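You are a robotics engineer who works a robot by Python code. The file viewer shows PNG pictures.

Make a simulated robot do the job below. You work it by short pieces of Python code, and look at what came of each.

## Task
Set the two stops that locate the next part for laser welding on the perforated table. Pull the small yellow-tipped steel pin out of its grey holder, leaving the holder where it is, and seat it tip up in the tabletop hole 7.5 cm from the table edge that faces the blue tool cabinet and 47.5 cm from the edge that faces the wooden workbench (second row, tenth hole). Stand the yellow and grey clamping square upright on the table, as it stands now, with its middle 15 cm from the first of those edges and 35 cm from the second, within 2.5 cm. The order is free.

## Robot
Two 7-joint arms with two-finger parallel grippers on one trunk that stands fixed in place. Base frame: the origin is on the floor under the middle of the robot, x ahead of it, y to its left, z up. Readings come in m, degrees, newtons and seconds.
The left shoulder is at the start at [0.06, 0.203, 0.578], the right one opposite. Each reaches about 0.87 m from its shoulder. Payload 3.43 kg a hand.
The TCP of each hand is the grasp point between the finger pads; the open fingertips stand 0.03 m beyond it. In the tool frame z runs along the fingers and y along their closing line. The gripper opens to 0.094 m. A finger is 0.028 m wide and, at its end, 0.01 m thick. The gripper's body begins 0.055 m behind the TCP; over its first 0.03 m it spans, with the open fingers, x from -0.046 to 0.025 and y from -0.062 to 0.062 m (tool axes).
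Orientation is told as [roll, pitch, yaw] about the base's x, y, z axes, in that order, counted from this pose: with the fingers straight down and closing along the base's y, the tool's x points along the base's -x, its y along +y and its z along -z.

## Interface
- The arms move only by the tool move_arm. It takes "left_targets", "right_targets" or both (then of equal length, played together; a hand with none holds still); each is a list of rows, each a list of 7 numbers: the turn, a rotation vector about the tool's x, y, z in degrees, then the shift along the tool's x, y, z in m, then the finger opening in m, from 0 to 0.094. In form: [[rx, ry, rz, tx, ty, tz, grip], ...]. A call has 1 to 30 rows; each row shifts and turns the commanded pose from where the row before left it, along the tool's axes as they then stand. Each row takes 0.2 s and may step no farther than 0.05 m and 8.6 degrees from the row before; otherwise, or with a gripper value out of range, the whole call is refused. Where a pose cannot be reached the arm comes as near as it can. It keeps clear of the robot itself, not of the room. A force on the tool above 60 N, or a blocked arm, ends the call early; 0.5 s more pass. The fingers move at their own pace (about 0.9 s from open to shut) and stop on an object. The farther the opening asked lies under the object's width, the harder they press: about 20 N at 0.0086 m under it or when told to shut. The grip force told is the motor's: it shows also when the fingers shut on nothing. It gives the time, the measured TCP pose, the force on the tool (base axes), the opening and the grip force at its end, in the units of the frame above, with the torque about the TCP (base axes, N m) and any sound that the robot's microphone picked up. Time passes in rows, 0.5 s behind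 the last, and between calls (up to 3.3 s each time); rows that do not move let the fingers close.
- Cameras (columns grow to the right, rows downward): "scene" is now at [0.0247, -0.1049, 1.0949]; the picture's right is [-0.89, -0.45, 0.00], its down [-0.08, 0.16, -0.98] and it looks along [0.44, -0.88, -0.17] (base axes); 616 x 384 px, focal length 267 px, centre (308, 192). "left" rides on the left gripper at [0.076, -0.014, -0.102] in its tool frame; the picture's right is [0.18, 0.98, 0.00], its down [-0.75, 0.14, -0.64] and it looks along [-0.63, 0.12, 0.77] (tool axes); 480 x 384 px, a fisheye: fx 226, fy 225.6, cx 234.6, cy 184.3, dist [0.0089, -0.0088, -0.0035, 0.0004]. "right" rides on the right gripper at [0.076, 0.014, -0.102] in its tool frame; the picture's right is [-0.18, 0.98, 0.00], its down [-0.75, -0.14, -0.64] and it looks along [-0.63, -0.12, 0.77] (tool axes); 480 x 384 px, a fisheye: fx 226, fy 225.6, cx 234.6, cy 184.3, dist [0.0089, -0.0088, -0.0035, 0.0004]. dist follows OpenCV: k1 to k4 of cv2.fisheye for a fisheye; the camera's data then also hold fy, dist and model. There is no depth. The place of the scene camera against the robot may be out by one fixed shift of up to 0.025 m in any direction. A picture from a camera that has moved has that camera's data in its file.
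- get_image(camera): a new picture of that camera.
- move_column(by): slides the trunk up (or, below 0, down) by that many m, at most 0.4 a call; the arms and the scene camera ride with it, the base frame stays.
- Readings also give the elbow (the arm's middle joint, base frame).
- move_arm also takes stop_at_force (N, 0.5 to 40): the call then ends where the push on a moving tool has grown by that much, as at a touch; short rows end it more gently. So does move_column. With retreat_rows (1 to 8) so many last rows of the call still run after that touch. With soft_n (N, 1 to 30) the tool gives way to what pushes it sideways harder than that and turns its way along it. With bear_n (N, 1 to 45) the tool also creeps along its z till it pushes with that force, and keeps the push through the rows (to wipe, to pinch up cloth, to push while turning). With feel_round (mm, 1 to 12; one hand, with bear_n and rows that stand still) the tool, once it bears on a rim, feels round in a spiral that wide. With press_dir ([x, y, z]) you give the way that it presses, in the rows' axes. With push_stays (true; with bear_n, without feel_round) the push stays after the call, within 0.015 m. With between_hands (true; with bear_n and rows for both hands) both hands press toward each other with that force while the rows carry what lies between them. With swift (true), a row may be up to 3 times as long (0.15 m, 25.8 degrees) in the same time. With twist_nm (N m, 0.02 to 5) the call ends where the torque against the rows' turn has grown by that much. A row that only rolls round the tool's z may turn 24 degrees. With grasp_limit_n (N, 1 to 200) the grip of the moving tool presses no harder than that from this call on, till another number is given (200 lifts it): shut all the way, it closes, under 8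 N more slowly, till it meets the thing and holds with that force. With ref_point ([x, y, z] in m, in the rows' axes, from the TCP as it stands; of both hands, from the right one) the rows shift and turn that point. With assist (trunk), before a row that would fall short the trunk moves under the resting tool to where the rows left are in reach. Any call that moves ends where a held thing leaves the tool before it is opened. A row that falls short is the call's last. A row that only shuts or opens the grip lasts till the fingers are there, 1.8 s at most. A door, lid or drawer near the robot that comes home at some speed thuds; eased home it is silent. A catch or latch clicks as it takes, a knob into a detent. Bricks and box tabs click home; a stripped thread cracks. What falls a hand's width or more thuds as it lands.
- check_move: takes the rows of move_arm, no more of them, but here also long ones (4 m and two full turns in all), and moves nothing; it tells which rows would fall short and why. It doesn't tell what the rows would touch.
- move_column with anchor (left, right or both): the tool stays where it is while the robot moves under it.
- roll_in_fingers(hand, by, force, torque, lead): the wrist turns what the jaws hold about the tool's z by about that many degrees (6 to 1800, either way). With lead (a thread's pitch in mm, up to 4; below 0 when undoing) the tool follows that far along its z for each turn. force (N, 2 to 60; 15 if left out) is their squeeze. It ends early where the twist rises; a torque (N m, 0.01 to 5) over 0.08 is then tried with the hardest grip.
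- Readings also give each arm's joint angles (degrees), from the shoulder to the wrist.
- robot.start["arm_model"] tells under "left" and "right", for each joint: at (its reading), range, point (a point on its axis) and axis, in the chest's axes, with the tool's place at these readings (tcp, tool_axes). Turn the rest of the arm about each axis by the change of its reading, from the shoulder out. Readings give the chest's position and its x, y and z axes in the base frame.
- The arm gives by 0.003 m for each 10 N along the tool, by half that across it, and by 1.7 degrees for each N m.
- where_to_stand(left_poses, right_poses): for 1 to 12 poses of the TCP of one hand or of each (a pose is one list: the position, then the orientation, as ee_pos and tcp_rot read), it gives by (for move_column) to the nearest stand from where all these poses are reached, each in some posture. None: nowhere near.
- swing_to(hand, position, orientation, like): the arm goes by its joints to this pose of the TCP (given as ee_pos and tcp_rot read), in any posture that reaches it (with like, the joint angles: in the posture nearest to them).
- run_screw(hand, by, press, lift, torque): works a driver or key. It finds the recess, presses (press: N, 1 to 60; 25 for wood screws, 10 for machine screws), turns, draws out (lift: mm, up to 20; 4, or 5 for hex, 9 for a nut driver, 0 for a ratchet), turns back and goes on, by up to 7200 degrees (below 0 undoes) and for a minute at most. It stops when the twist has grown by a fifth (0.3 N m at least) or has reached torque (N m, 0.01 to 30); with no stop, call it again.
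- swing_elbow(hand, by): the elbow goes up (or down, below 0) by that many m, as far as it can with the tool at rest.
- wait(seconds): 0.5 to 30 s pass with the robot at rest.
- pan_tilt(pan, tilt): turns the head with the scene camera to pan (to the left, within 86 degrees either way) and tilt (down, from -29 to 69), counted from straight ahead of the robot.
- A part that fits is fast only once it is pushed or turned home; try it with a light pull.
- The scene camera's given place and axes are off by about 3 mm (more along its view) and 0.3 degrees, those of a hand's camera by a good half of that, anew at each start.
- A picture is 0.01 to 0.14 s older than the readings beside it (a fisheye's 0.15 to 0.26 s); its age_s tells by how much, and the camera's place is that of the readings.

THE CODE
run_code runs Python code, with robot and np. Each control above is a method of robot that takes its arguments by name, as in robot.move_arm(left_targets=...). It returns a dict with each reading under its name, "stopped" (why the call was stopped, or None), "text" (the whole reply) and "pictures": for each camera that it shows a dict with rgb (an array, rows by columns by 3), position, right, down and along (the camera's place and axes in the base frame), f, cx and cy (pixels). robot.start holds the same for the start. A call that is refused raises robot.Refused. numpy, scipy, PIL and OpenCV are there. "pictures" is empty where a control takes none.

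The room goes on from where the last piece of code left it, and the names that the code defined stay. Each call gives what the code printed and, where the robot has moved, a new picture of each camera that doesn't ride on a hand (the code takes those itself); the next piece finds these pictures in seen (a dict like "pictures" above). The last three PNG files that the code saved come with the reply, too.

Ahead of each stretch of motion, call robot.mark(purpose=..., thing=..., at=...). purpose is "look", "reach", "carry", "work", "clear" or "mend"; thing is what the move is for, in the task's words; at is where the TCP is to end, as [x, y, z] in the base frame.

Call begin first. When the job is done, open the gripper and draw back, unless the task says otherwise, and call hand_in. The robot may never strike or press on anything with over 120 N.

Request:
begin()

```text
The code runs in /workdir/runs/start0.
time: 0.0
left_ee_pos: [0.425, 0.2042, 0.8557]
left_tcp_rot: [-0.1, 0.1, 0.0]
left_wrist_force: [-0.1, -0.2, -0.4]
left_moment: [0.01, 0.0, 0.0]
left_finger_gap: 0.0939
left_grip_force: 0.0
left_joint angles: [-22.4, 11.9, 2.9, 61.1, -20.6, 114.3, 18.0]
left_elbow: [0.1573, 0.2763, 0.8982]
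right_ee_pos: [0.4137, -0.1136, 0.8557]
right_tcp_rot: [0.0, 0.0, 0.0]
right_wrist_force: [-0.7, -0.5, -0.5]
right_moment: [-0.02, 0.0, 0.01]
right_finger_gap: 0.0941
right_grip_force: 0.1
right_joint angles: [-29.9, 16.3, 8.2, 60.9, -19.8, 114.3, 31.7]
right_elbow: [0.1726, -0.2501, 0.9029]
trunk travel left (down, up): [-0.133, 0.117]
chest position: [0.001, -0.0005, 0.578]
chest axes: [[1.0, 0.0, -0.002], [0.0, 1.0, -0.0002], [0.002, 0.0002, 1.0]]
head pan, tilt: [-63.4, 10.0]
at 0 s; pictures: scene
```

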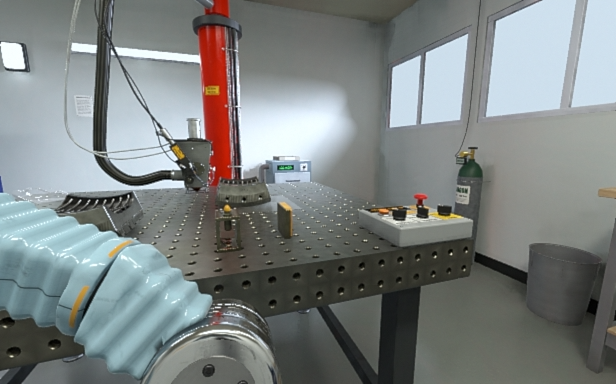

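```python
from PIL import Image
import cv2, json
s=robot.start
for k,v in s.items():
    if k not in('pictures','text'): print(k, v)
p=s['pictures']['scene']
print({k:v for k,v in p.items() if k!='rgb'})
Image.fromarray(p['rgb']).resize((1848,1152),Image.LANCZOS).save('scene0.png')
for c in ('left','right'):
    r=robot.get_image(camera=c)
    q=r['pictures'][c]
    print({k:v for k,v in q.items() if k!='rgb'})
    Image.fromarray(q['rgb']).resize((960,768),Image.LANCZOS).save(c+'0.png')
```

```text
stopped None
time 0.0
left_ee_pos [0.425, 0.2042, 0.8557]
left_tcp_rot [-0.1, 0.1, 0.0]
left_wrist_force [-0.1, -0.2, -0.4]
left_moment [0.01, 0.0, 0.0]
left_finger_gap 0.0939
left_grip_force 0.0
left_joint angles [-22.4, 11.9, 2.9, 61.1, -20.6, 114.3, 18.0]
left_elbow [0.1573, 0.2763, 0.8982]
right_ee_pos [0.4137, -0.1136, 0.8557]
right_tcp_rot [0.0, 0.0, 0.0]
right_wrist_force [-0.7, -0.5, -0.5]
right_moment [-0.02, 0.0, 0.01]
right_finger_gap 0.0941
right_grip_force 0.1
right_joint angles [-29.9, 16.3, 8.2, 60.9, -19.8, 114.3, 31.7]
right_elbow [0.1726, -0.2501, 0.9029]
trunk travel left (down, up) [-0.133, 0.117]
chest position [0.001, -0.0005, 0.578]
chest axes [[1.0, 0.0, -0.002], [0.0, 1.0, -0.0002], [0.002, 0.0002, 1.0]]
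head pan, tilt [-63.4, 10.0]
arm_model {'left': {'at': [-22.44, 11.92, 2.94, 61.15, -20.58, 114.35, 18.01], 'range': [[-129.0, 129.0], [-84.0, 118.0], [-147.0, 147.0], [2.0, 147.0], [-164.0, 164.0], [-115.0, 115.0], [-172.0, 172.0]], 'point': [[0.0592, 0.1472, -0.1508], [0.0588, 0.2027, 0.0012], [0.0783, 0.2296, 0.0987], [0.156, 0.2753, 0.3243], [0.2342, 0.2633, 0.3975], [0.4206, 0.2026, 0.4869], [0.4208, 0.2026, 0.4169]], 'axis': [[-0.0019, 0.3427, 0.9395], [0.3824, 0.8683, -0.316], [-0.1891, -0.2612, -0.9466], [0.4283, 0.8455, -0.3189], [-0.8652, 0.2818, -0.4148], [0.3093, 0.951, 0.0011], [-0.0029, -0.0002, 1.0]], 'slides': [False, False, False, False, False, False, False], 'tcp': [0.4212, 0.2026, 0.2819], 'tool_axes': [[-1.0, 0.0, -0.0029], [0.0, 1.0, 0.0002], [0.0029, 0.0002, -1.0]]}, 'right': {'at': [-29.94, 16.33, 8.2, 60.95, -19.8, 114.27, 31.65], 'range': [[-129.0, 129.0], [-84.0, 118.0], [-147.0, 147.0], [2.0, 147.0], [-164.0, 164.0], [-115.0, 115.0], [-172.0, 172.0]], 'point': [[0.0592, -0.1474, -0.1509], [0.0588, -0.2029, 0.0011], [0.0837, -0.2233, 0.099], [0.1693, -0.2467, 0.3252], [0.2422, -0.2162, 0.3984], [0.4091, -0.1131, 0.4874], [0.4093, -0.1131, 0.4174]], 'axis': [[0.0019, 0.3431, -0.9393], [-0.4997, 0.8139, 0.2963], [0.2418, -0.1974, 0.9501], [-0.6132, 0.7277, 0.3073], [0.7748, 0.4784, 0.4134], [-0.5248, 0.8512, -0.0013], [0.0029, 0.0002, -1.0]], 'slides': [False, False, False, False, False, False, False], 'tcp': [0.4097, -0.1131, 0.2824], 'tool_axes': [[-1.0, -0.0001, -0.0029], [-0.0001, 1.0, 0.0002], [0.0029, 0.0002, -1.0]]}}
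{'position': array([ 0.0247, -0.1049,  1.0949]), 'right': array([-0.8945, -0.4471,  0.0019]), 'down': array([-0.0796,  0.1552, -0.9847]), 'along': array([ 0.4399, -0.8809, -0.1744]), 'f': 266.6, 'cx': 308.0, 'cy': 192.0, 'age_s': 0.034}
{'position': array([0.3486, 0.1893, 0.959 ]), 'right': array([-0.1849,  0.9828,  0.001 ]), 'down': array([0.7544, 0.1412, 0.6411]), 'along': array([ 0.6299,  0.1193, -0.7675]), 'f': 226.0, 'cx': 234.6, 'cy': 184.3, 'fy': 225.6, 'dist': array([ 0.0089, -0.0088, -0.0035,  0.0004]), 'model': 'fisheye', 'age_s': 0.17}
{'position': array([ 0.3373, -0.0987,  0.9598]), 'right': array([ 0.185 ,  0.9827, -0.001 ]), 'down': array([ 0.7555, -0.1416,  0.6397]), 'along': array([ 0.6285, -0.119 , -0.7687]), 'f': 226.0, 'cx': 234.6, 'cy': 184.3, 'fy': 225.6, 'dist': array([ 0.0089, -0.0088, -0.0035,  0.0004]), 'model': 'fisheye', 'age_s': 0.211}
at 0 s; pictures: scene0.png, left0.png, right0.png
```

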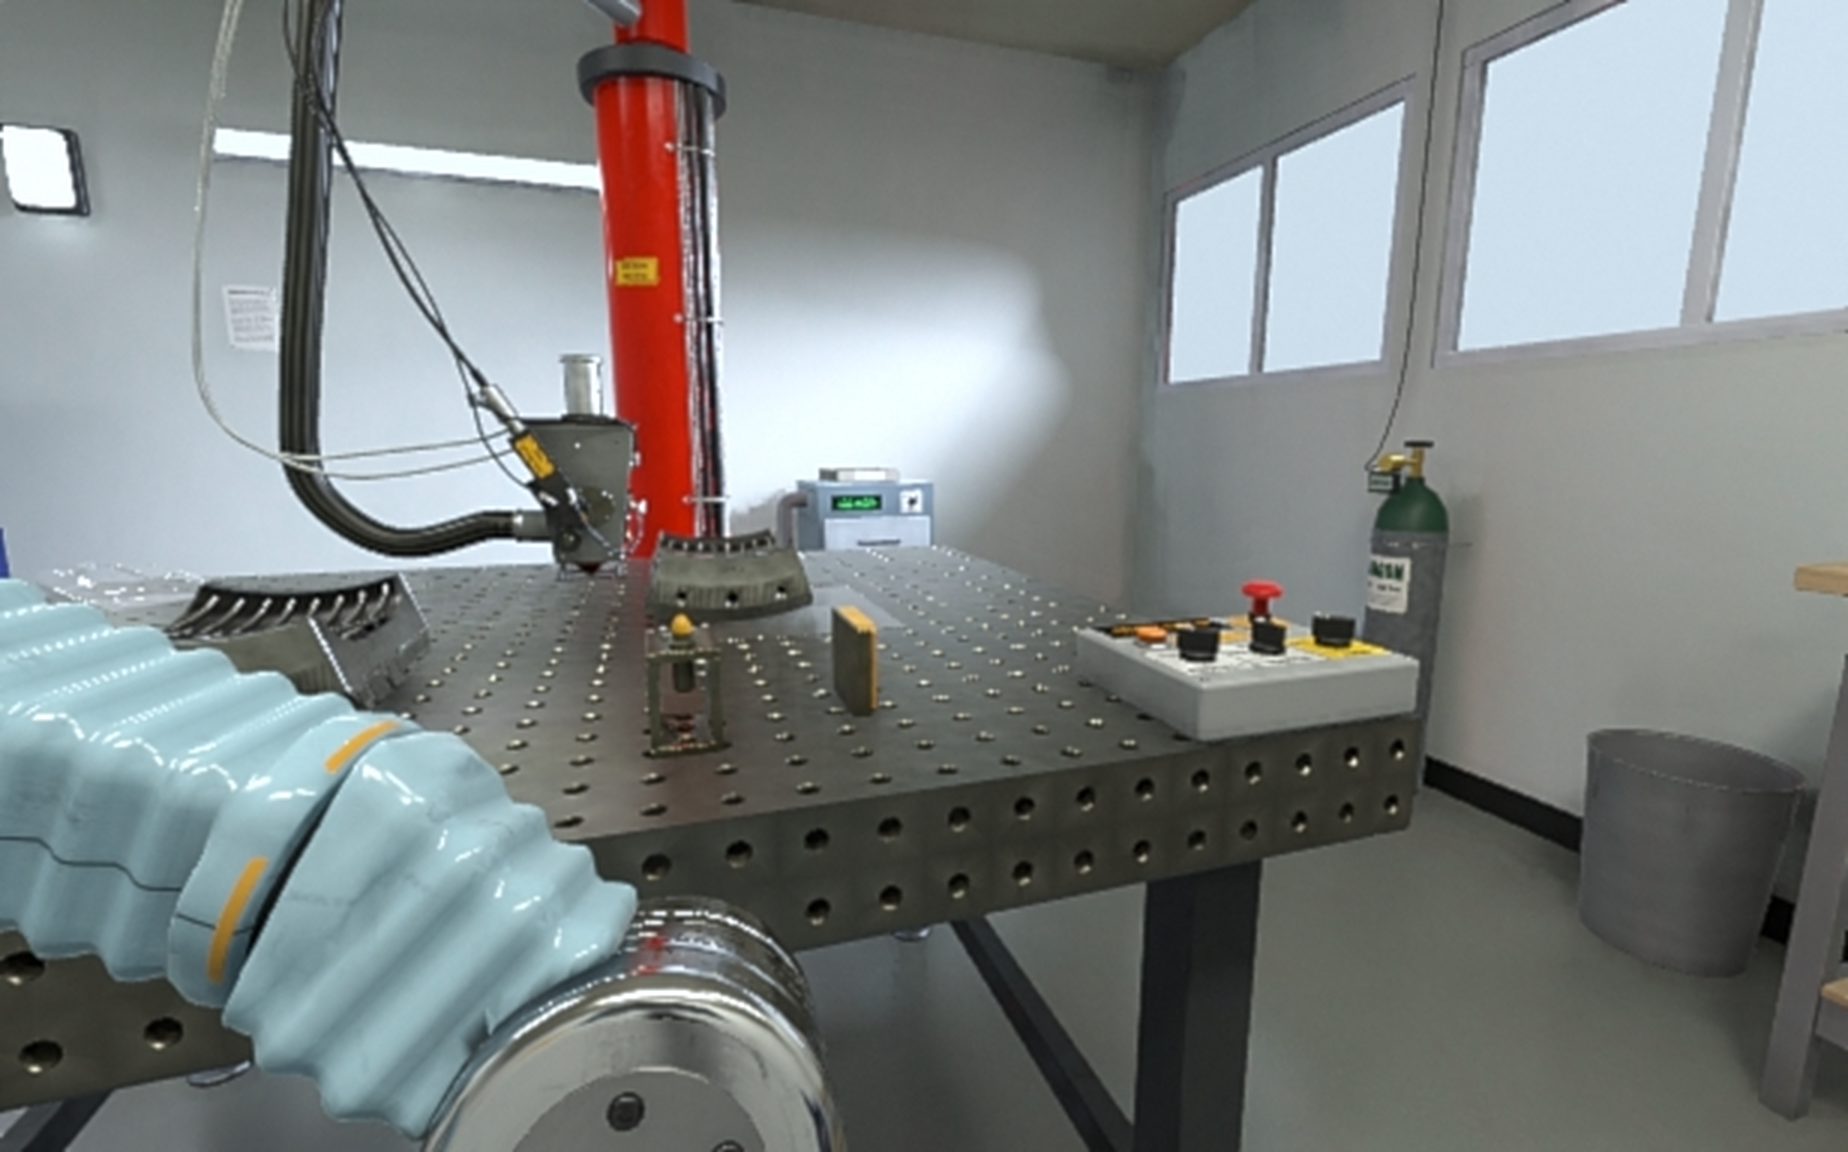

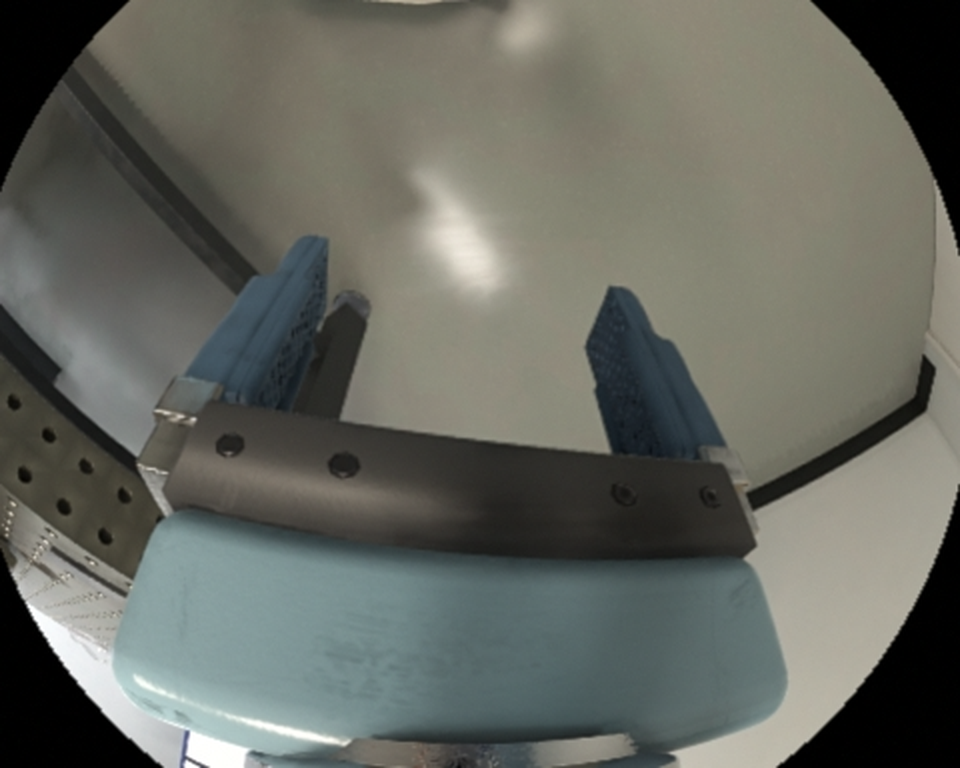

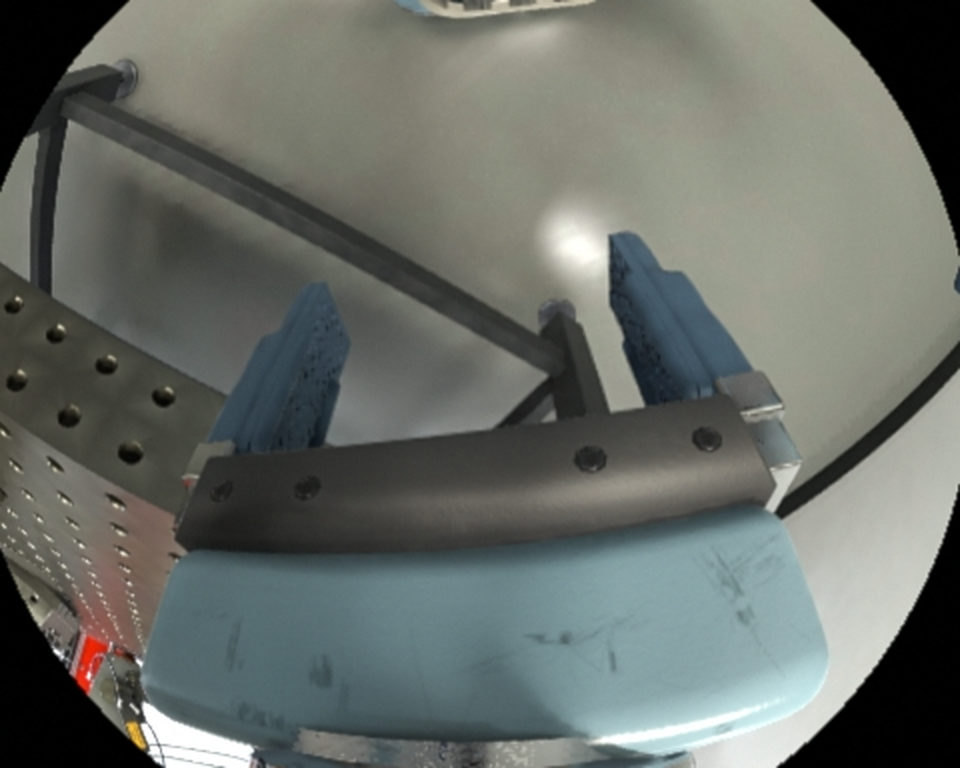

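```python
robot.mark(purpose="look", thing="blue tool cabinet", at=s['right_ee_pos'])
P={}
def grab(cam,name,scale=2):
    r=robot.get_image(camera=cam)
    q=r['pictures'][cam]; P[name]=q
    h,w=q['rgb'].shape[:2]
    Image.fromarray(q['rgb']).resize((int(w*scale),int(h*scale)),Image.LANCZOS).save(name+'.png')
    return q
P['s0']=s['pictures']['scene']
r=robot.pan_tilt(pan=10,tilt=10)
print(r['text'])
grab('scene','s1')
```

```text
time: 1.9
left_ee_pos: [0.4249, 0.2044, 0.8558]
left_tcp_rot: [-0.1, 0.1, 0.0]
left_wrist_force: [-1.6, 0.0, 0.5]
left_moment: [-0.01, 0.01, 0.02]
left_finger_gap: 0.0939
left_grip_force: 0.1
left_joint angles: [-22.4, 11.9, 2.9, 61.1, -20.6, 114.4, 18.0]
left_elbow: [0.1573, 0.2763, 0.8982]
right_ee_pos: [0.4137, -0.1139, 0.8553]
right_tcp_rot: [0.0, 0.0, 0.0]
right_wrist_force: [-0.1, 0.6, 0.2]
right_moment: [0.01, -0.03, -0.02]
right_finger_gap: 0.0941
right_grip_force: 0.0
right_joint angles: [-29.9, 16.3, 8.2, 61.0, -19.8, 114.2, 31.6]
right_elbow: [0.1726, -0.2501, 0.9029]
trunk travel left (down, up): [-0.133, 0.117]
chest position: [0.0011, -0.0005, 0.578]
chest axes: [[1.0, 0.0, -0.002], [0.0, 1.0, -0.0002], [0.002, 0.0002, 1.0]]
head pan, tilt: [10.0, 10.0]
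at 2 s; pictures: scene, s1.png
```

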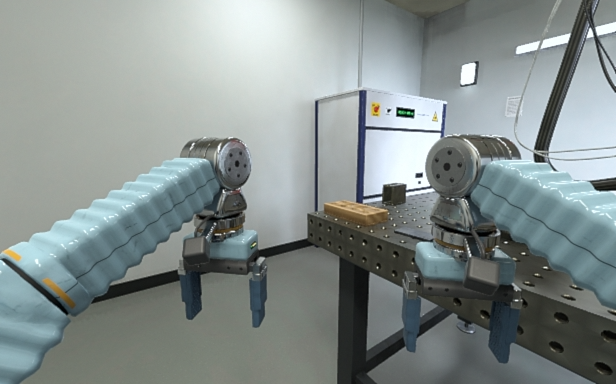

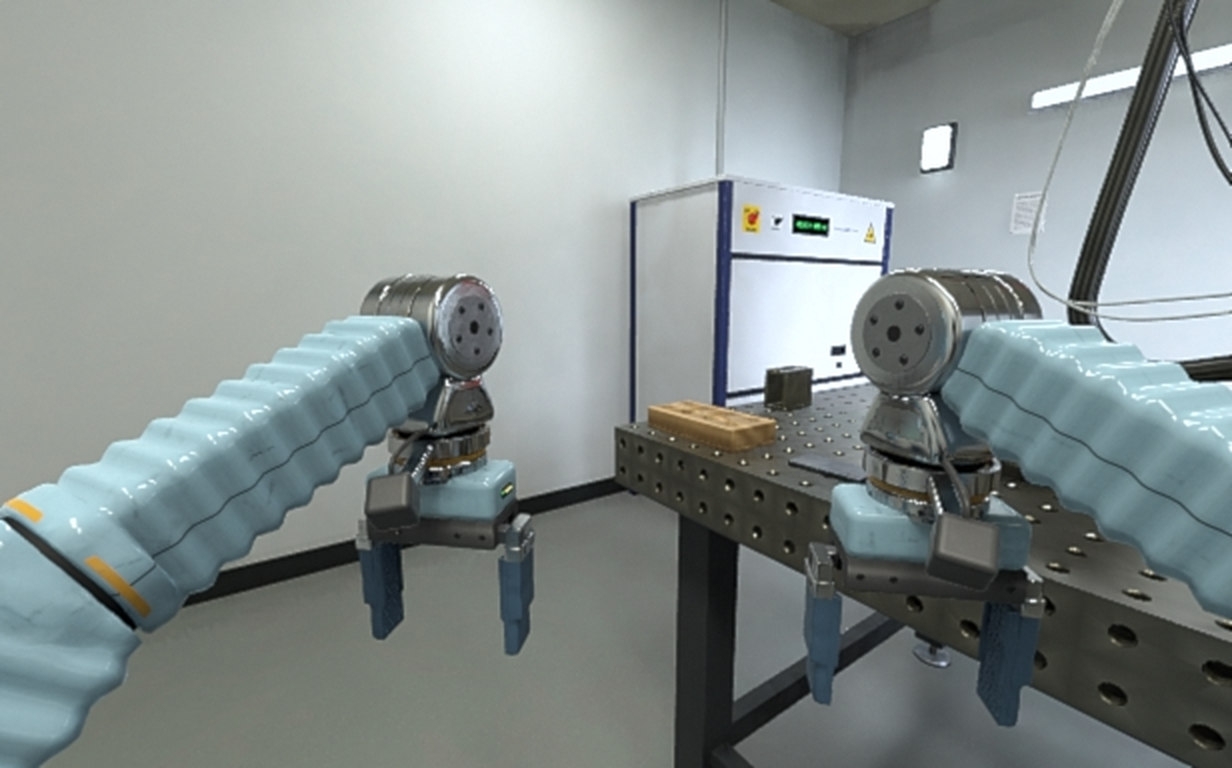

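```python
r=robot.pan_tilt(pan=86,tilt=10)
grab('scene','s2')
print({k:v for k,v in P['s2'].items() if k!='rgb'})
print({k:v for k,v in P['s1'].items() if k!='rgb'})
```

```text
{'position': array([-0.0194,  0.1176,  1.0949]), 'right': array([ 0.9974, -0.0721, -0.002 ]), 'down': array([-0.0145, -0.1736, -0.9847]), 'along': array([ 0.0707,  0.9822, -0.1742]), 'f': 266.6, 'cx': 308.0, 'cy': 192.0, 'age_s': 0.029}
{'position': array([0.088 , 0.0207, 1.0948]), 'right': array([ 1.733e-01, -9.849e-01, -1.000e-04]), 'down': array([-0.1731, -0.0303, -0.9844]), 'along': array([ 0.9695,  0.1706, -0.1757]), 'f': 266.6, 'cx': 308.0, 'cy': 192.0, 'age_s': 0.05}
at 4 s; pictures: scene, s2.png
```

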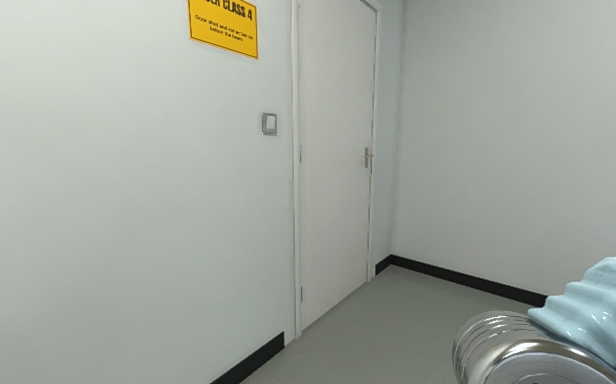

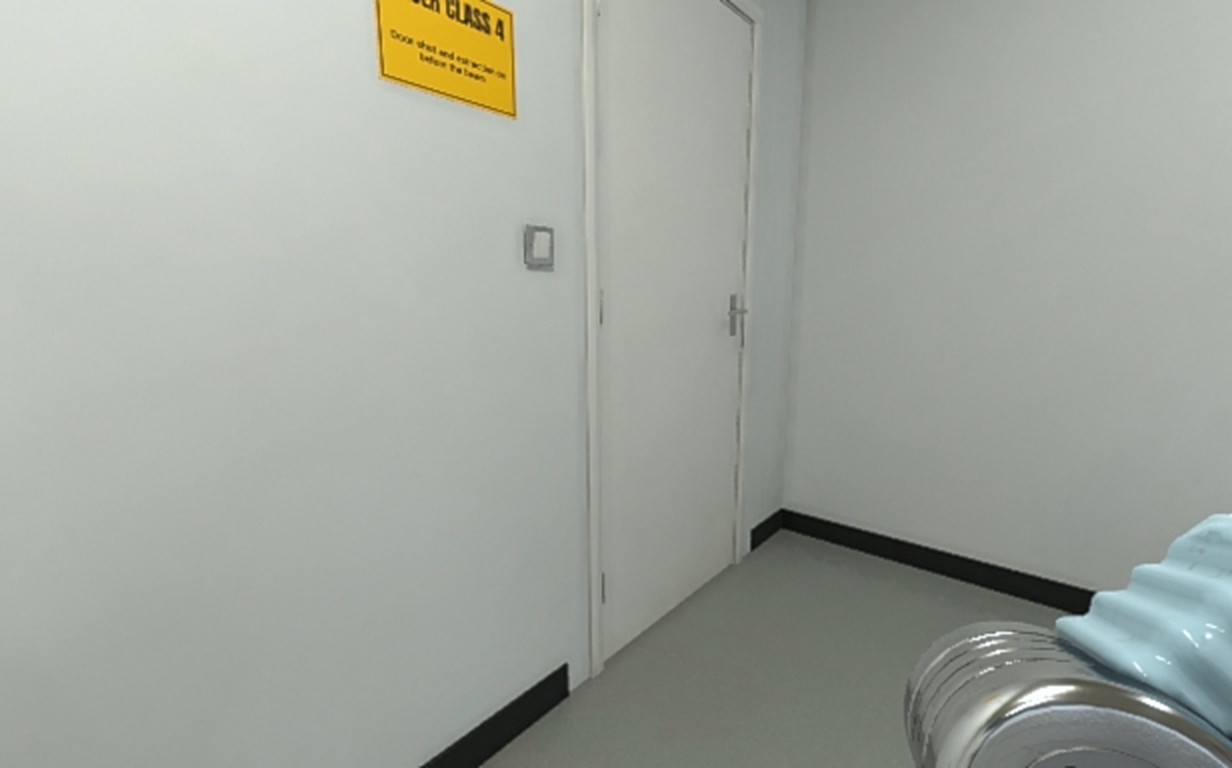

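```python
robot.mark(purpose="look", thing="wooden workbench and table corner", at=s['right_ee_pos'])
r=robot.pan_tilt(pan=-86,tilt=22)
grab('scene','s3',3)
print({k:v for k,v in P['s3'].items() if k!='rgb'})
```

```text
{'position': array([-0.0197, -0.1155,  1.0706]), 'right': array([-0.9975, -0.0703,  0.002 ]), 'down': array([-0.0281,  0.3721, -0.9278]), 'along': array([ 0.0644, -0.9255, -0.3732]), 'f': 266.6, 'cx': 308.0, 'cy': 192.0, 'age_s': 0.029}
at 7 s; pictures: scene, s3.png
```

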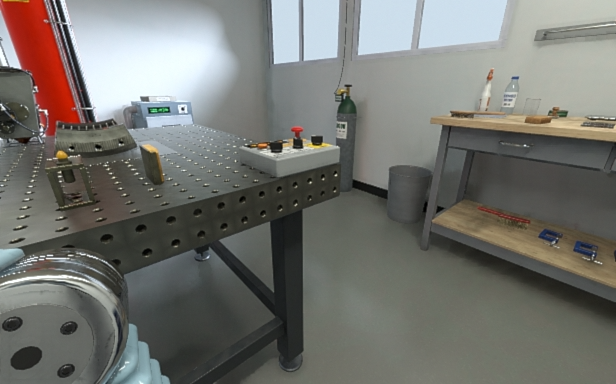

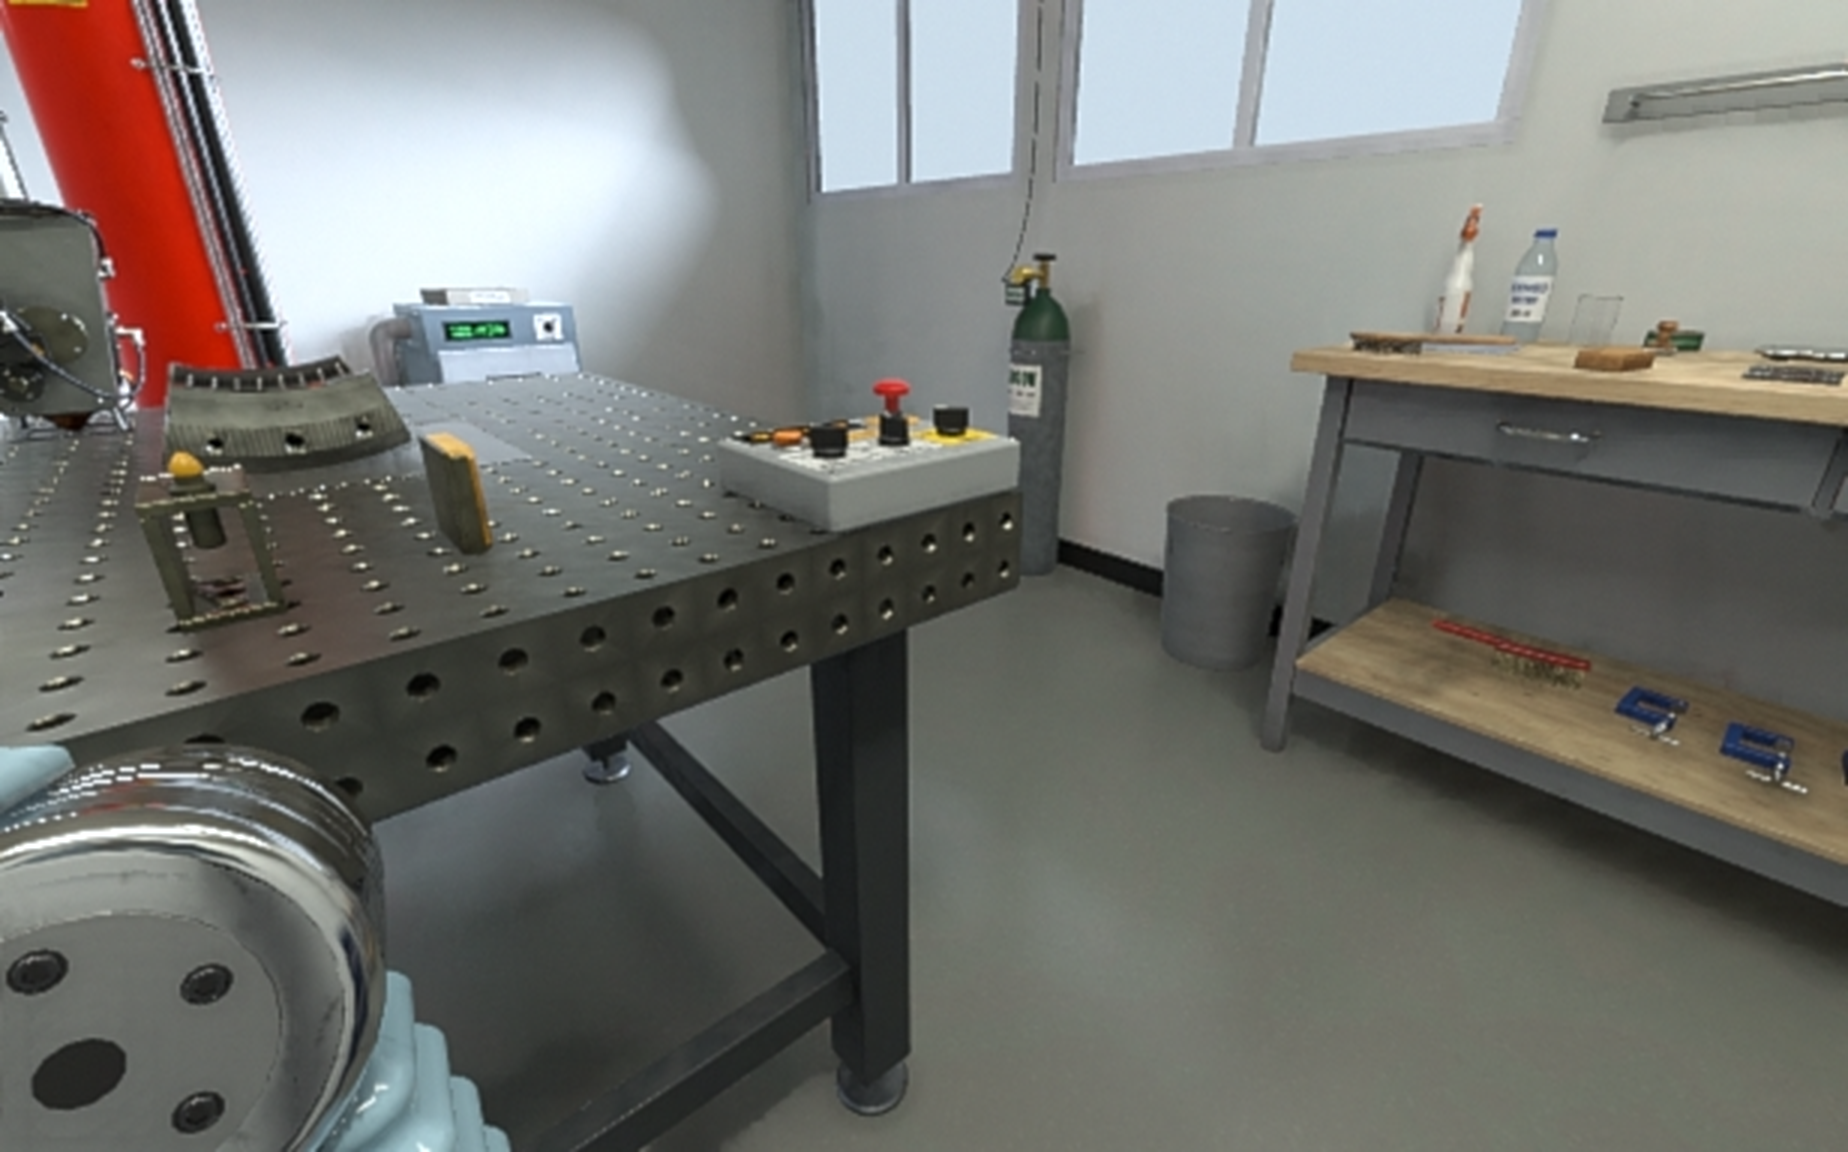

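```python
from scipy.optimize import least_squares
from scipy.spatial.transform import Rotation as Rot
def proj(q,X):
    X=np.atleast_2d(X)-q['position']
    x=X@q['right'];y=X@q['down'];z=X@q['along']
    if q.get('model')=='fisheye':
        r=np.hypot(x,y);th=np.arctan2(r,z);k=q['dist']
        td=th*(1+k[0]*th**2+k[1]*th**4+k[2]*th**6+k[3]*th**8)
        return np.c_[q['cx']+q['f']*td*x/r,q['cy']+q['fy']*td*y/r]
    return np.c_[q['cx']+q['f']*x/z,q['cy']+q['f']*y/z]
def ray(q,u,v):
    if q.get('model')=='fisheye':
        a=(u-q['cx'])/q['f'];b=(v-q['cy'])/q['fy'];td=np.hypot(a,b);k=q['dist'];th=td
        for _ in range(30): th=td/(1+k[0]*th**2+k[1]*th**4+k[2]*th**6+k[3]*th**8)
        d=np.sin(th)*(a*q['right']+b*q['down'])/td+np.cos(th)*q['along']
    else:
        d=(u-q['cx'])/q['f']*q['right']+(v-q['cy'])/q['f']*q['down']+q['along']
    return d/np.linalg.norm(d)
def onz(q,u,v,z):
    d=ray(q,u,v);return q['position']+d*(z-q['position'][2])/d[2]
def T2B(par,uvz):
    uvz=np.atleast_2d(uvz);a=par[3]
    U=np.array([np.cos(a),np.sin(a),0]);V=np.array([np.sin(a),-np.cos(a),0])
    return np.array(par[:3])+uvz[:,:1]*U+uvz[:,1:2]*V+uvz[:,2:3]*np.array([0,0,1])
def B2T(par,X):
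    X=np.atleast_2d(X)-np.array(par[:3]);a=par[3]
    U=np.array([np.cos(a),np.sin(a),0]);V=np.array([np.sin(a),-np.cos(a),0])
    return np.c_[X@U,X@V,X[:,2]]
obs=[]
up0=[(1397,750),(1352,757),(1303,765),(1253,772),(1200,780),(1145,789),(1086,798),(1023,808),(959,818),(889,829),(816,840),(738,853),(655,867)]
lo0=[(1391,803),(1346,812),(1299,821),(1248,830),(1197,840),(1142,851),(1083,861),(1022,873),(958,885),(890,897),(817,910)]
up3=[(1006,521),(968,532),(929,543),(884,555),(837,568),(785,582),(727,598),(663,616),(592,637),(513,660),(422,686),(320,715)]
lo3=[(1003,569),(967,580),(928,594),(885,608),(840,624),(789,640),(734,659),(672,679),(603,703),(526,729),(441,758)]
def res(p):
    out=[]
    for n,L,z in(('s0',up0,p[4]),('s0',lo0,p[5]),('s3',up3,p[4]),('s3',lo3,p[5])):
        X=T2B(p,[[0.025+0.05*i,0,z] for i in range(len(L))])
        out.append((proj(P[n],X)-np.array(L)/3).ravel())
    # top holes first row
    for n,L in (('s0',{(6,0):(1129,744),(7,0):(1071,751),(8,0):(1012,759),(9,0):(947,768),(10,0):(880,778),(11,0):(808,787),(12,0):(732,798),(13,0):(653,809),(14,0):(568,821)}),):
        pass
    out.append((proj(P['s3'],T2B(p,[0,0,0]))-np.array([1020,490])/3).ravel())
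    return np.concatenate(out)
f=least_squares(res,[-0.1,-0.8,0.85,0.5,-0.025,-0.075])
print(f.x,np.degrees(f.x[3]),np.abs(f.fun).max(),f.fun.std())
par=f.x[:4]
for n,L in (('s0',[(1129,744),(1071,751),(1012,759),(947,768),(880,778),(808,787),(732,798),(653,809),(568,821),(575,788),(653,778),(727,768),(796,760),(862,751),(924,743),(984,736),(1041,729),(1095,721)]),('s3',[(767,543),(710,557),(645,573),(572,591),(492,610),(402,633),(302,658),(185,687),(50,722)])):
    for uv in L:
        print(n,uv,B2T(par,onz(P[n],uv[0]/3,uv[1]/3,par[2])).round(4))
```

```text
[-0.06543521 -0.88072102  0.85585566  0.78398587 -0.02445617 -0.07474341] 44.91908158784862 1.6000360917882972 0.32195943718298414
s0 (1129, 744) [[0.271  0.0283 0.    ]]
s0 (1071, 751) [[0.3212 0.0299 0.    ]]
s0 (1012, 759) [[0.3706 0.0299 0.    ]]
s0 (947, 768) [[0.4225 0.0296 0.    ]]
s0 (880, 778) [[0.4733 0.0282 0.    ]]
s0 (808, 787) [[0.5243 0.0294 0.    ]]
s0 (732, 798) [[0.5754 0.0284 0.    ]]
s0 (653, 809) [[0.6254 0.028  0.    ]]
s0 (568, 821) [[0.6759 0.0274 0.    ]]
s0 (575, 788) [[0.6762 0.0775 0.    ]]
s0 (653, 778) [[0.6255 0.0779 0.    ]]
s0 (727, 768) [[0.5745 0.0793 0.    ]]
s0 (796, 760) [[0.5244 0.0782 0.    ]]
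s0 (862, 751) [[0.4735 0.0797 0.    ]]
s0 (924, 743) [[0.4233 0.0802 0.    ]]
s0 (984, 736) [[0.3727 0.0793 0.    ]]
s0 (1041, 729) [[0.322  0.0791 0.    ]]
s0 (1095, 721) [[0.27   0.0818 0.    ]]
s3 (767, 543) [[0.272 0.029 0.   ]]
s3 (710, 557) [[0.3215 0.0294 0.    ]]
s3 (645, 573) [[0.3726 0.0297 0.    ]]
s3 (572, 591) [[0.4243 0.03   0.    ]]
s3 (492, 610) [[0.4745 0.0315 0.    ]]
s3 (402, 633) [[0.5253 0.0304 0.    ]]
s3 (302, 658) [[0.575  0.0301 0.    ]]
s3 (185, 687) [[0.6257 0.0302 0.    ]]
s3 (50, 722) [[0.6762 0.0283 0.    ]]
at 7 s; pictures: none, as the robot has not moved
```

```python
def crop(name,box,scale,out,gamma=1.0):
    im=P[name]['rgb'] if isinstance(name,str) else name
    x0,y0,x1,y1=box
    a=im[y0:y1,x0:x1].astype(float)/255
    a=(a**gamma*255).clip(0,255).astype(np.uint8)
    I=Image.fromarray(a).resize((int((x1-x0)*scale),int((y1-y0)*scale)),Image.BICUBIC)
    I.save(out);return I
crop('s0',(200,190,310,270),12,'c0.png',0.7)
crop('s3',(35,135,175,225),10,'c3.png',0.7)
for n,L in (('s0',[(650,755),(724,750),(853,716),(877,713),(835,690)]),('s3',[(175,629),(285,610),(468,555),(492,548),(440,528)])):
    for uv in L:
        X=onz(P[n],uv[0]/3,uv[1]/3,par[2]);print(n,uv,B2T(par,X).round(4),X.round(4))
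```

```text
s0 (650, 755) [[0.6277 0.1219 0.    ]] [ 0.4651 -0.5238  0.8559]
s0 (724, 750) [[0.5738 0.1145 0.    ]] [ 0.4217 -0.5567  0.8559]
s0 (853, 716) [[0.4622 0.1573 0.    ]] [ 0.3729 -0.6658  0.8559]
s0 (877, 713) [[0.4405 0.1582 0.    ]] [ 0.3582 -0.6817  0.8559]
s0 (835, 690) [[0.4619 0.2321 0.    ]] [ 0.4255 -0.7189  0.8559]
s3 (175, 629) [[0.6298 0.1275 0.    ]] [ 0.4706 -0.5262  0.8559]
s3 (285, 610) [[0.576  0.1186 0.    ]] [ 0.4262 -0.558   0.8559]
s3 (468, 555) [[0.4603 0.154  0.    ]] [ 0.3692 -0.6648  0.8559]
s3 (492, 548) [[0.442  0.1591 0.    ]] [ 0.3599 -0.6813  0.8559]
s3 (440, 528) [[0.4615 0.241  0.    ]] [ 0.4315 -0.7254  0.8559]
at 7 s; pictures: c0.png, c3.png
```

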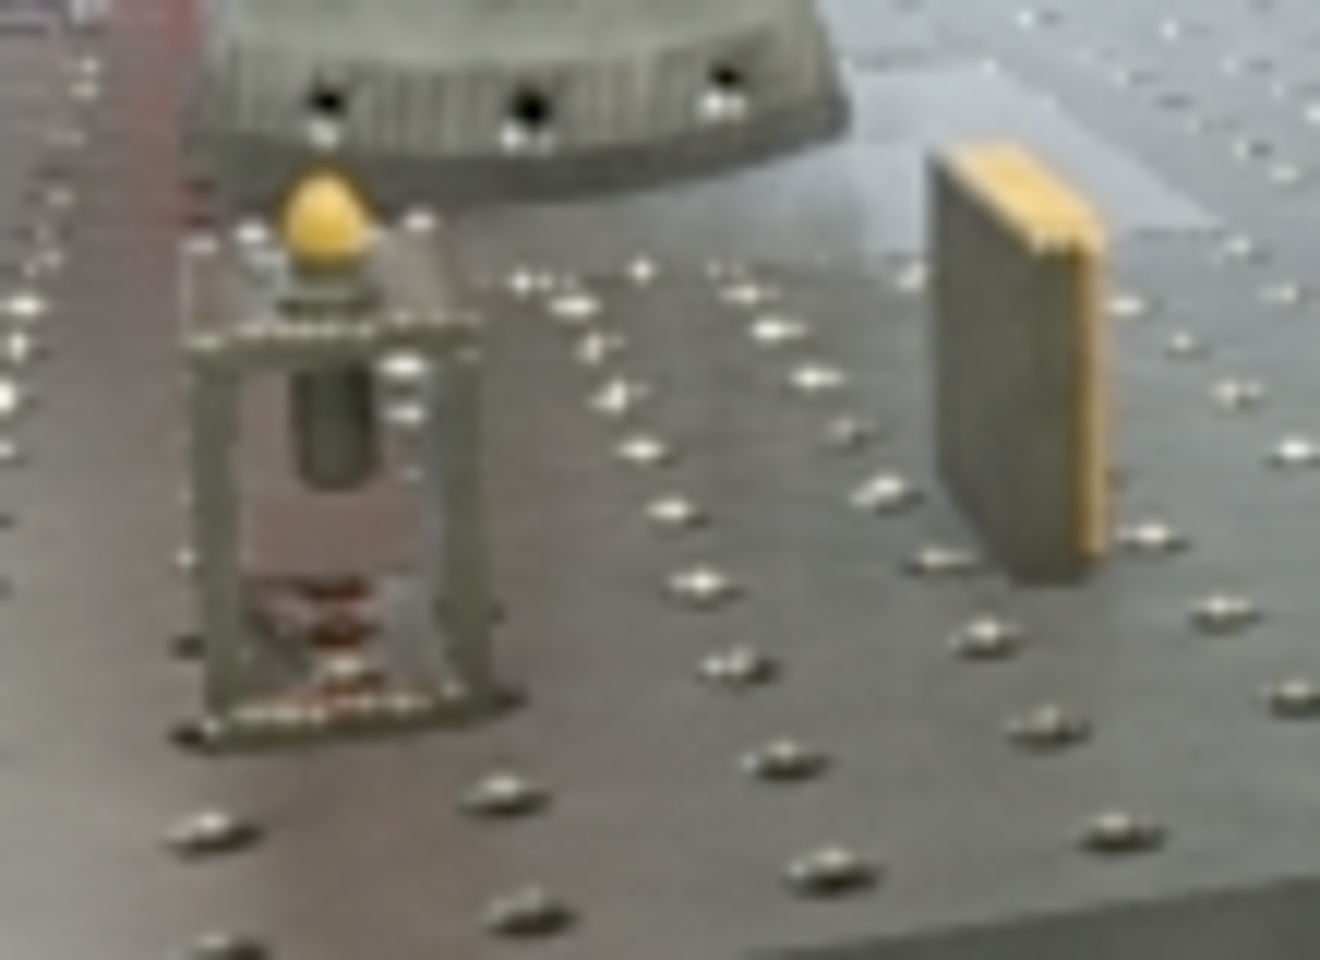

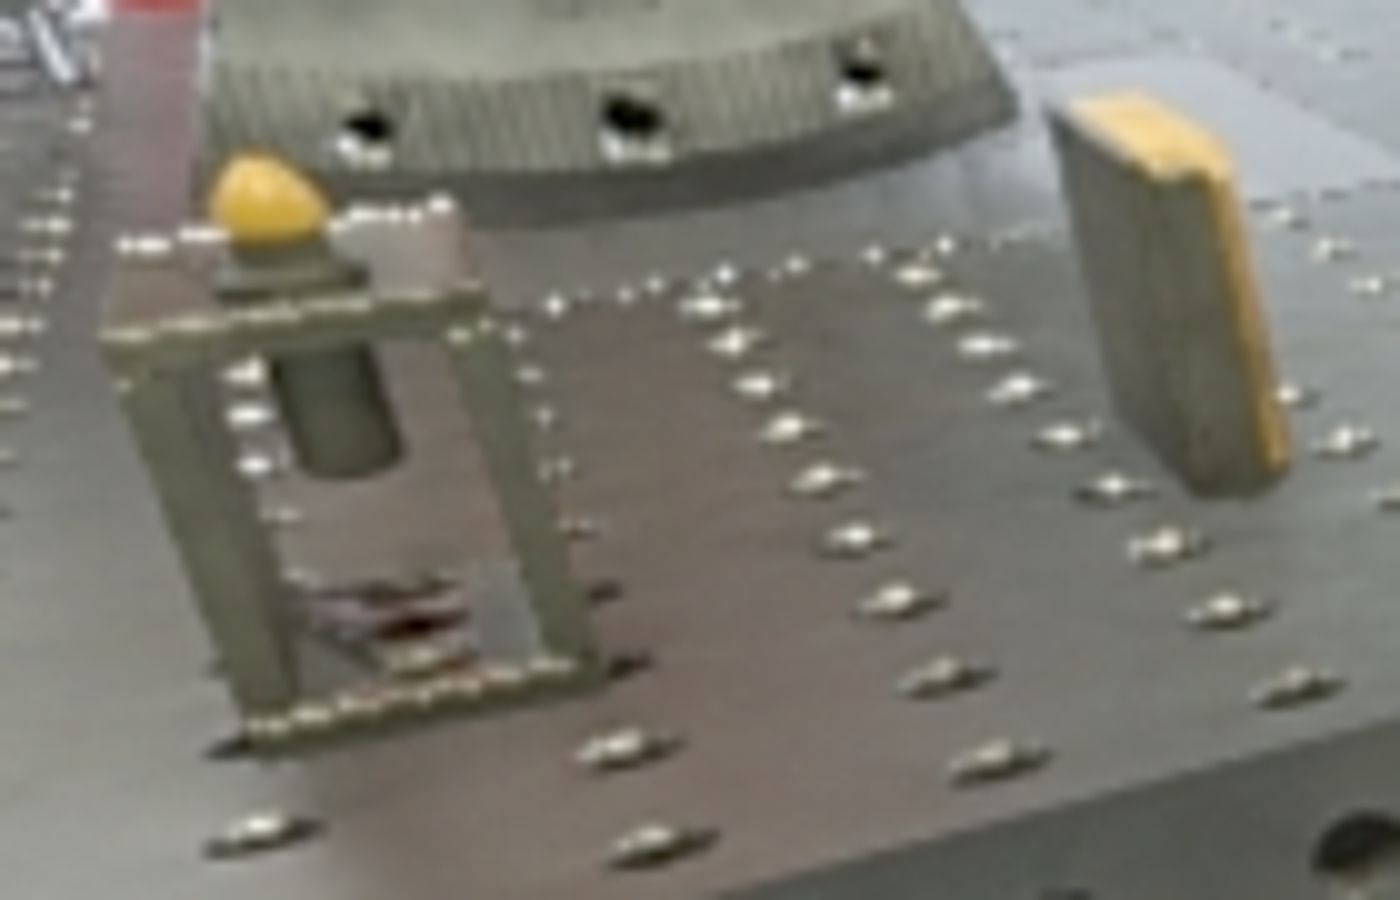

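```python
R0=np.diag([-1.,1,-1])
def rpy2R(rpy): return Rot.from_euler('xyz',rpy,degrees=True).as_matrix()@R0
def R2rpy(R): return Rot.from_matrix(R@R0.T).as_euler('xyz',degrees=True)
print(rpy2R([0,-35,-45]).round(3))
for tilt in (20,25,30,35,40,45):
    R=rpy2R([0,-tilt,-45])
    for nm,g in (('pin',[0.6,0.15,0.088]),('pinup',[0.6,0.15,0.14]),('hole',[0.475,0.075,0.013]),('holeup',[0.475,0.075,0.12]),('sq',[0.45,0.195,0.05]),('sqT',[0.35,0.15,0.065])):
        X=T2B(par,g)[0]-0.02*R[:,2]
        r=robot.where_to_stand(right_poses=[list(X)+[0,-tilt,-45]])
        print(tilt,nm,X.round(3),r['text'])
crop('s1',(390,230,540,375),8,'c1.png',0.7)
```

```text
[[-0.579  0.707  0.406]
 [ 0.579  0.707 -0.406]
 [-0.574 -0.    -0.819]]
20 pin [ 0.461 -0.558  0.963] by: None
20 pinup [ 0.461 -0.558  1.015] by: None
20 hole [ 0.319 -0.594  0.888] by: 0.1
20 holeup [ 0.319 -0.594  0.995] by: None
20 sq [ 0.386 -0.696  0.925] by: None
20 sqT [ 0.283 -0.735  0.94 ] by: None
25 pin [ 0.459 -0.557  0.962] by: None
25 pinup [ 0.459 -0.557  1.014] by: None
25 hole [ 0.318 -0.592  0.887] by: 0.1
25 holeup [ 0.318 -0.592  0.994] by: None
25 sq [ 0.385 -0.695  0.924] by: None
25 sqT [ 0.282 -0.734  0.939] by: None
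30 pin [ 0.458 -0.556  0.961] by: 0.1
30 pinup [ 0.458 -0.556  1.013] by: None
30 hole [ 0.317 -0.591  0.886] by: 0.1
30 holeup [ 0.317 -0.591  0.993] by: 0.1
30 sq [ 0.384 -0.694  0.923] by: None
30 sqT [ 0.281 -0.733  0.938] by: None
35 pin [ 0.457 -0.555  0.96 ] by: 0.1
35 pinup [ 0.457 -0.555  1.012] by: None
35 hole [ 0.316 -0.59   0.885] by: 0.1
35 holeup [ 0.316 -0.59   0.992] by: 0.1
35 sq [ 0.383 -0.693  0.922] by: 0.1
35 sqT [ 0.28  -0.732  0.937] by: None
40 pin [ 0.456 -0.554  0.959] by: 0.1
40 pinup [ 0.456 -0.554  1.011] by: None
40 hole [ 0.315 -0.589  0.884] by: 0.1
40 holeup [ 0.315 -0.589  0.991] by: 0.1
40 sq [ 0.382 -0.692  0.921] by: 0.1
40 sqT [ 0.279 -0.731  0.936] by: 0.1
45 pin [ 0.455 -0.553  0.958] by: 0.1
45 pinup [ 0.455 -0.553  1.01 ] by: 0.1
45 hole [ 0.314 -0.588  0.883] by: 0.1
45 holeup [ 0.314 -0.588  0.99 ] by: 0.1
45 sq [ 0.381 -0.691  0.92 ] by: 0.1
45 sqT [ 0.278 -0.73   0.935] by: 0.1
at 7 s; pictures: scene, c1.png
```

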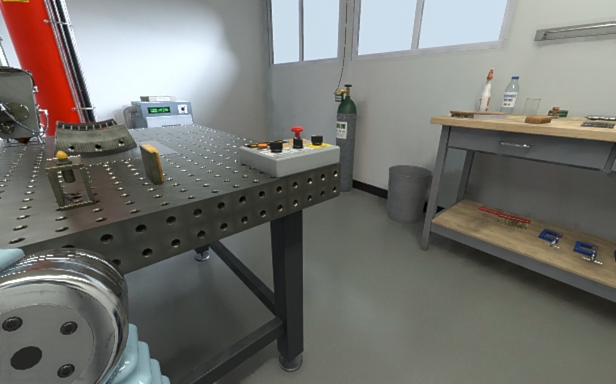

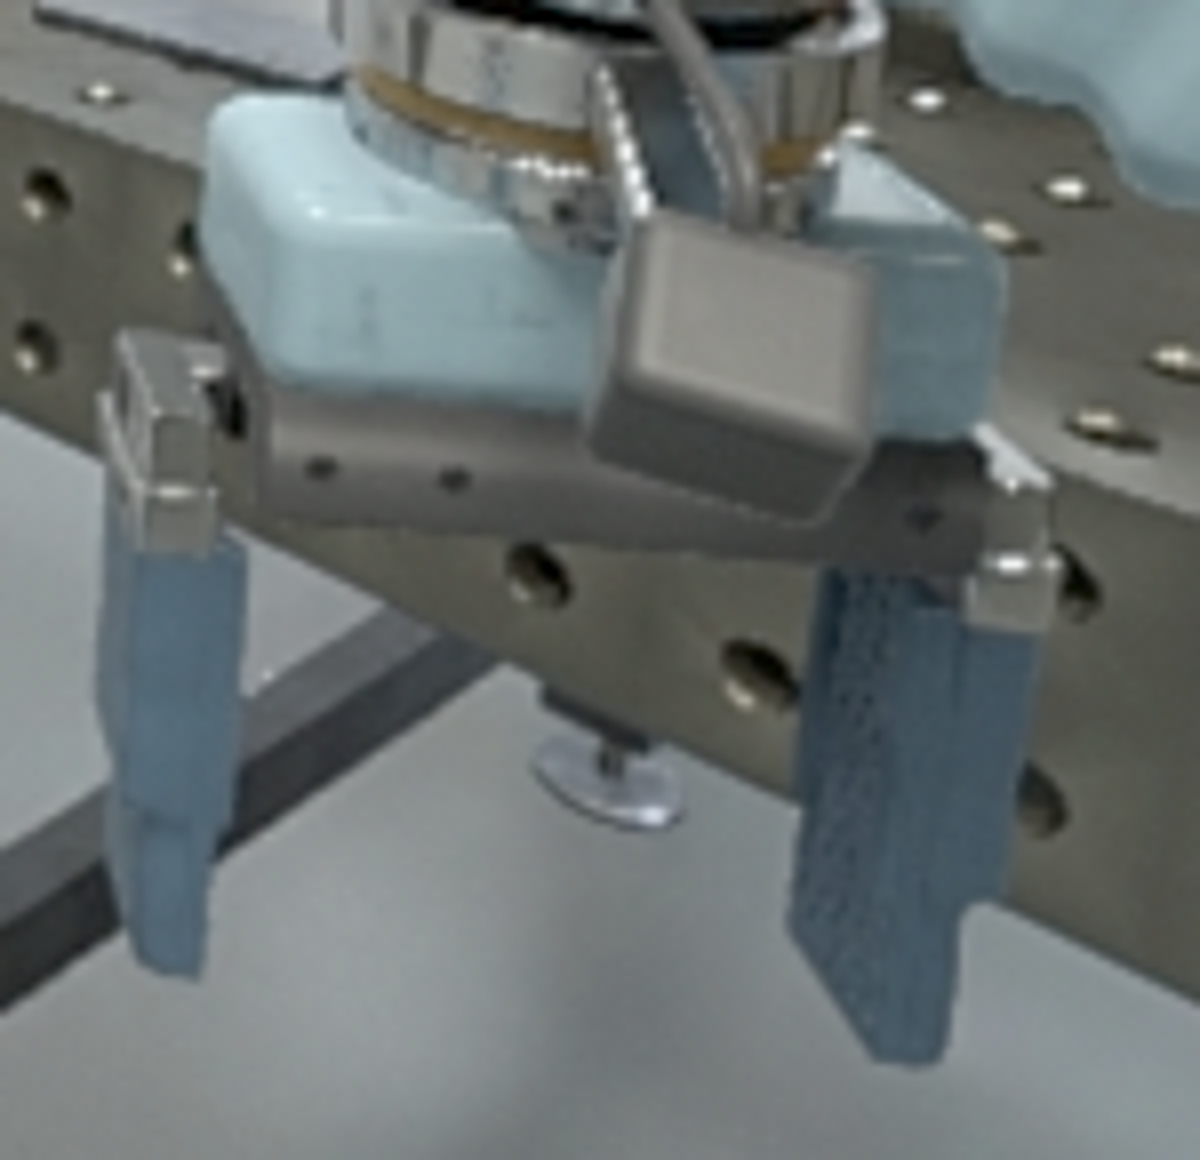

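```python
robot.mark(purpose="reach", thing="yellow-tipped steel pin", at=[0.4137,-0.1139,0.97])
r=robot.move_column(by=0.115)
print(r['text'])
r=robot.pan_tilt(pan=-57,tilt=27)
last=r
grab('scene','s4',3)
grab('right','r1',3)
crop('s4',(230,130,390,240),10,'c4.png',0.7)
print({k:v for k,v in P['s4'].items() if k!='rgb'})
```

```text
time: 8.7
left_ee_pos: [0.4248, 0.2034, 0.9694]
left_tcp_rot: [-0.1, 0.1, 0.0]
left_wrist_force: [0.8, 0.7, 0.1]
left_moment: [0.01, -0.01, -0.01]
left_finger_gap: 0.0939
left_grip_force: 0.0
left_joint angles: [-22.3, 11.8, 3.1, 61.4, -20.5, 114.2, 18.1]
left_elbow: [0.1548, 0.2772, 1.0118]
right_ee_pos: [0.413, -0.1139, 0.9716]
right_tcp_rot: [0.0, 0.1, 0.0]
right_wrist_force: [0.4, 0.4, -0.1]
right_moment: [0.0, 0.01, -0.02]
right_finger_gap: 0.0941
right_grip_force: 0.1
right_joint angles: [-29.8, 16.3, 8.3, 61.2, -19.8, 114.2, 31.7]
right_elbow: [0.1697, -0.2464, 1.0155]
trunk travel left (down, up): [-0.248, 0.002]
chest position: [0.0021, 0.0006, 0.6918]
chest axes: [[1.0, 0.0, -0.002], [0.0, 1.0, -0.0002], [0.002, 0.0002, 1.0]]
head pan, tilt: [-86.0, 21.9]
{'position': array([ 0.0343, -0.0953,  1.1754]), 'right': array([-0.8392, -0.5439,  0.0018]), 'down': array([-0.2482,  0.38  , -0.8911]), 'along': array([ 0.4839, -0.7482, -0.4539]), 'f': 266.6, 'cx': 308.0, 'cy': 192.0, 'age_s': 0.038}
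at 10 s; pictures: scene, s4.png, r1.png, c4.png
```

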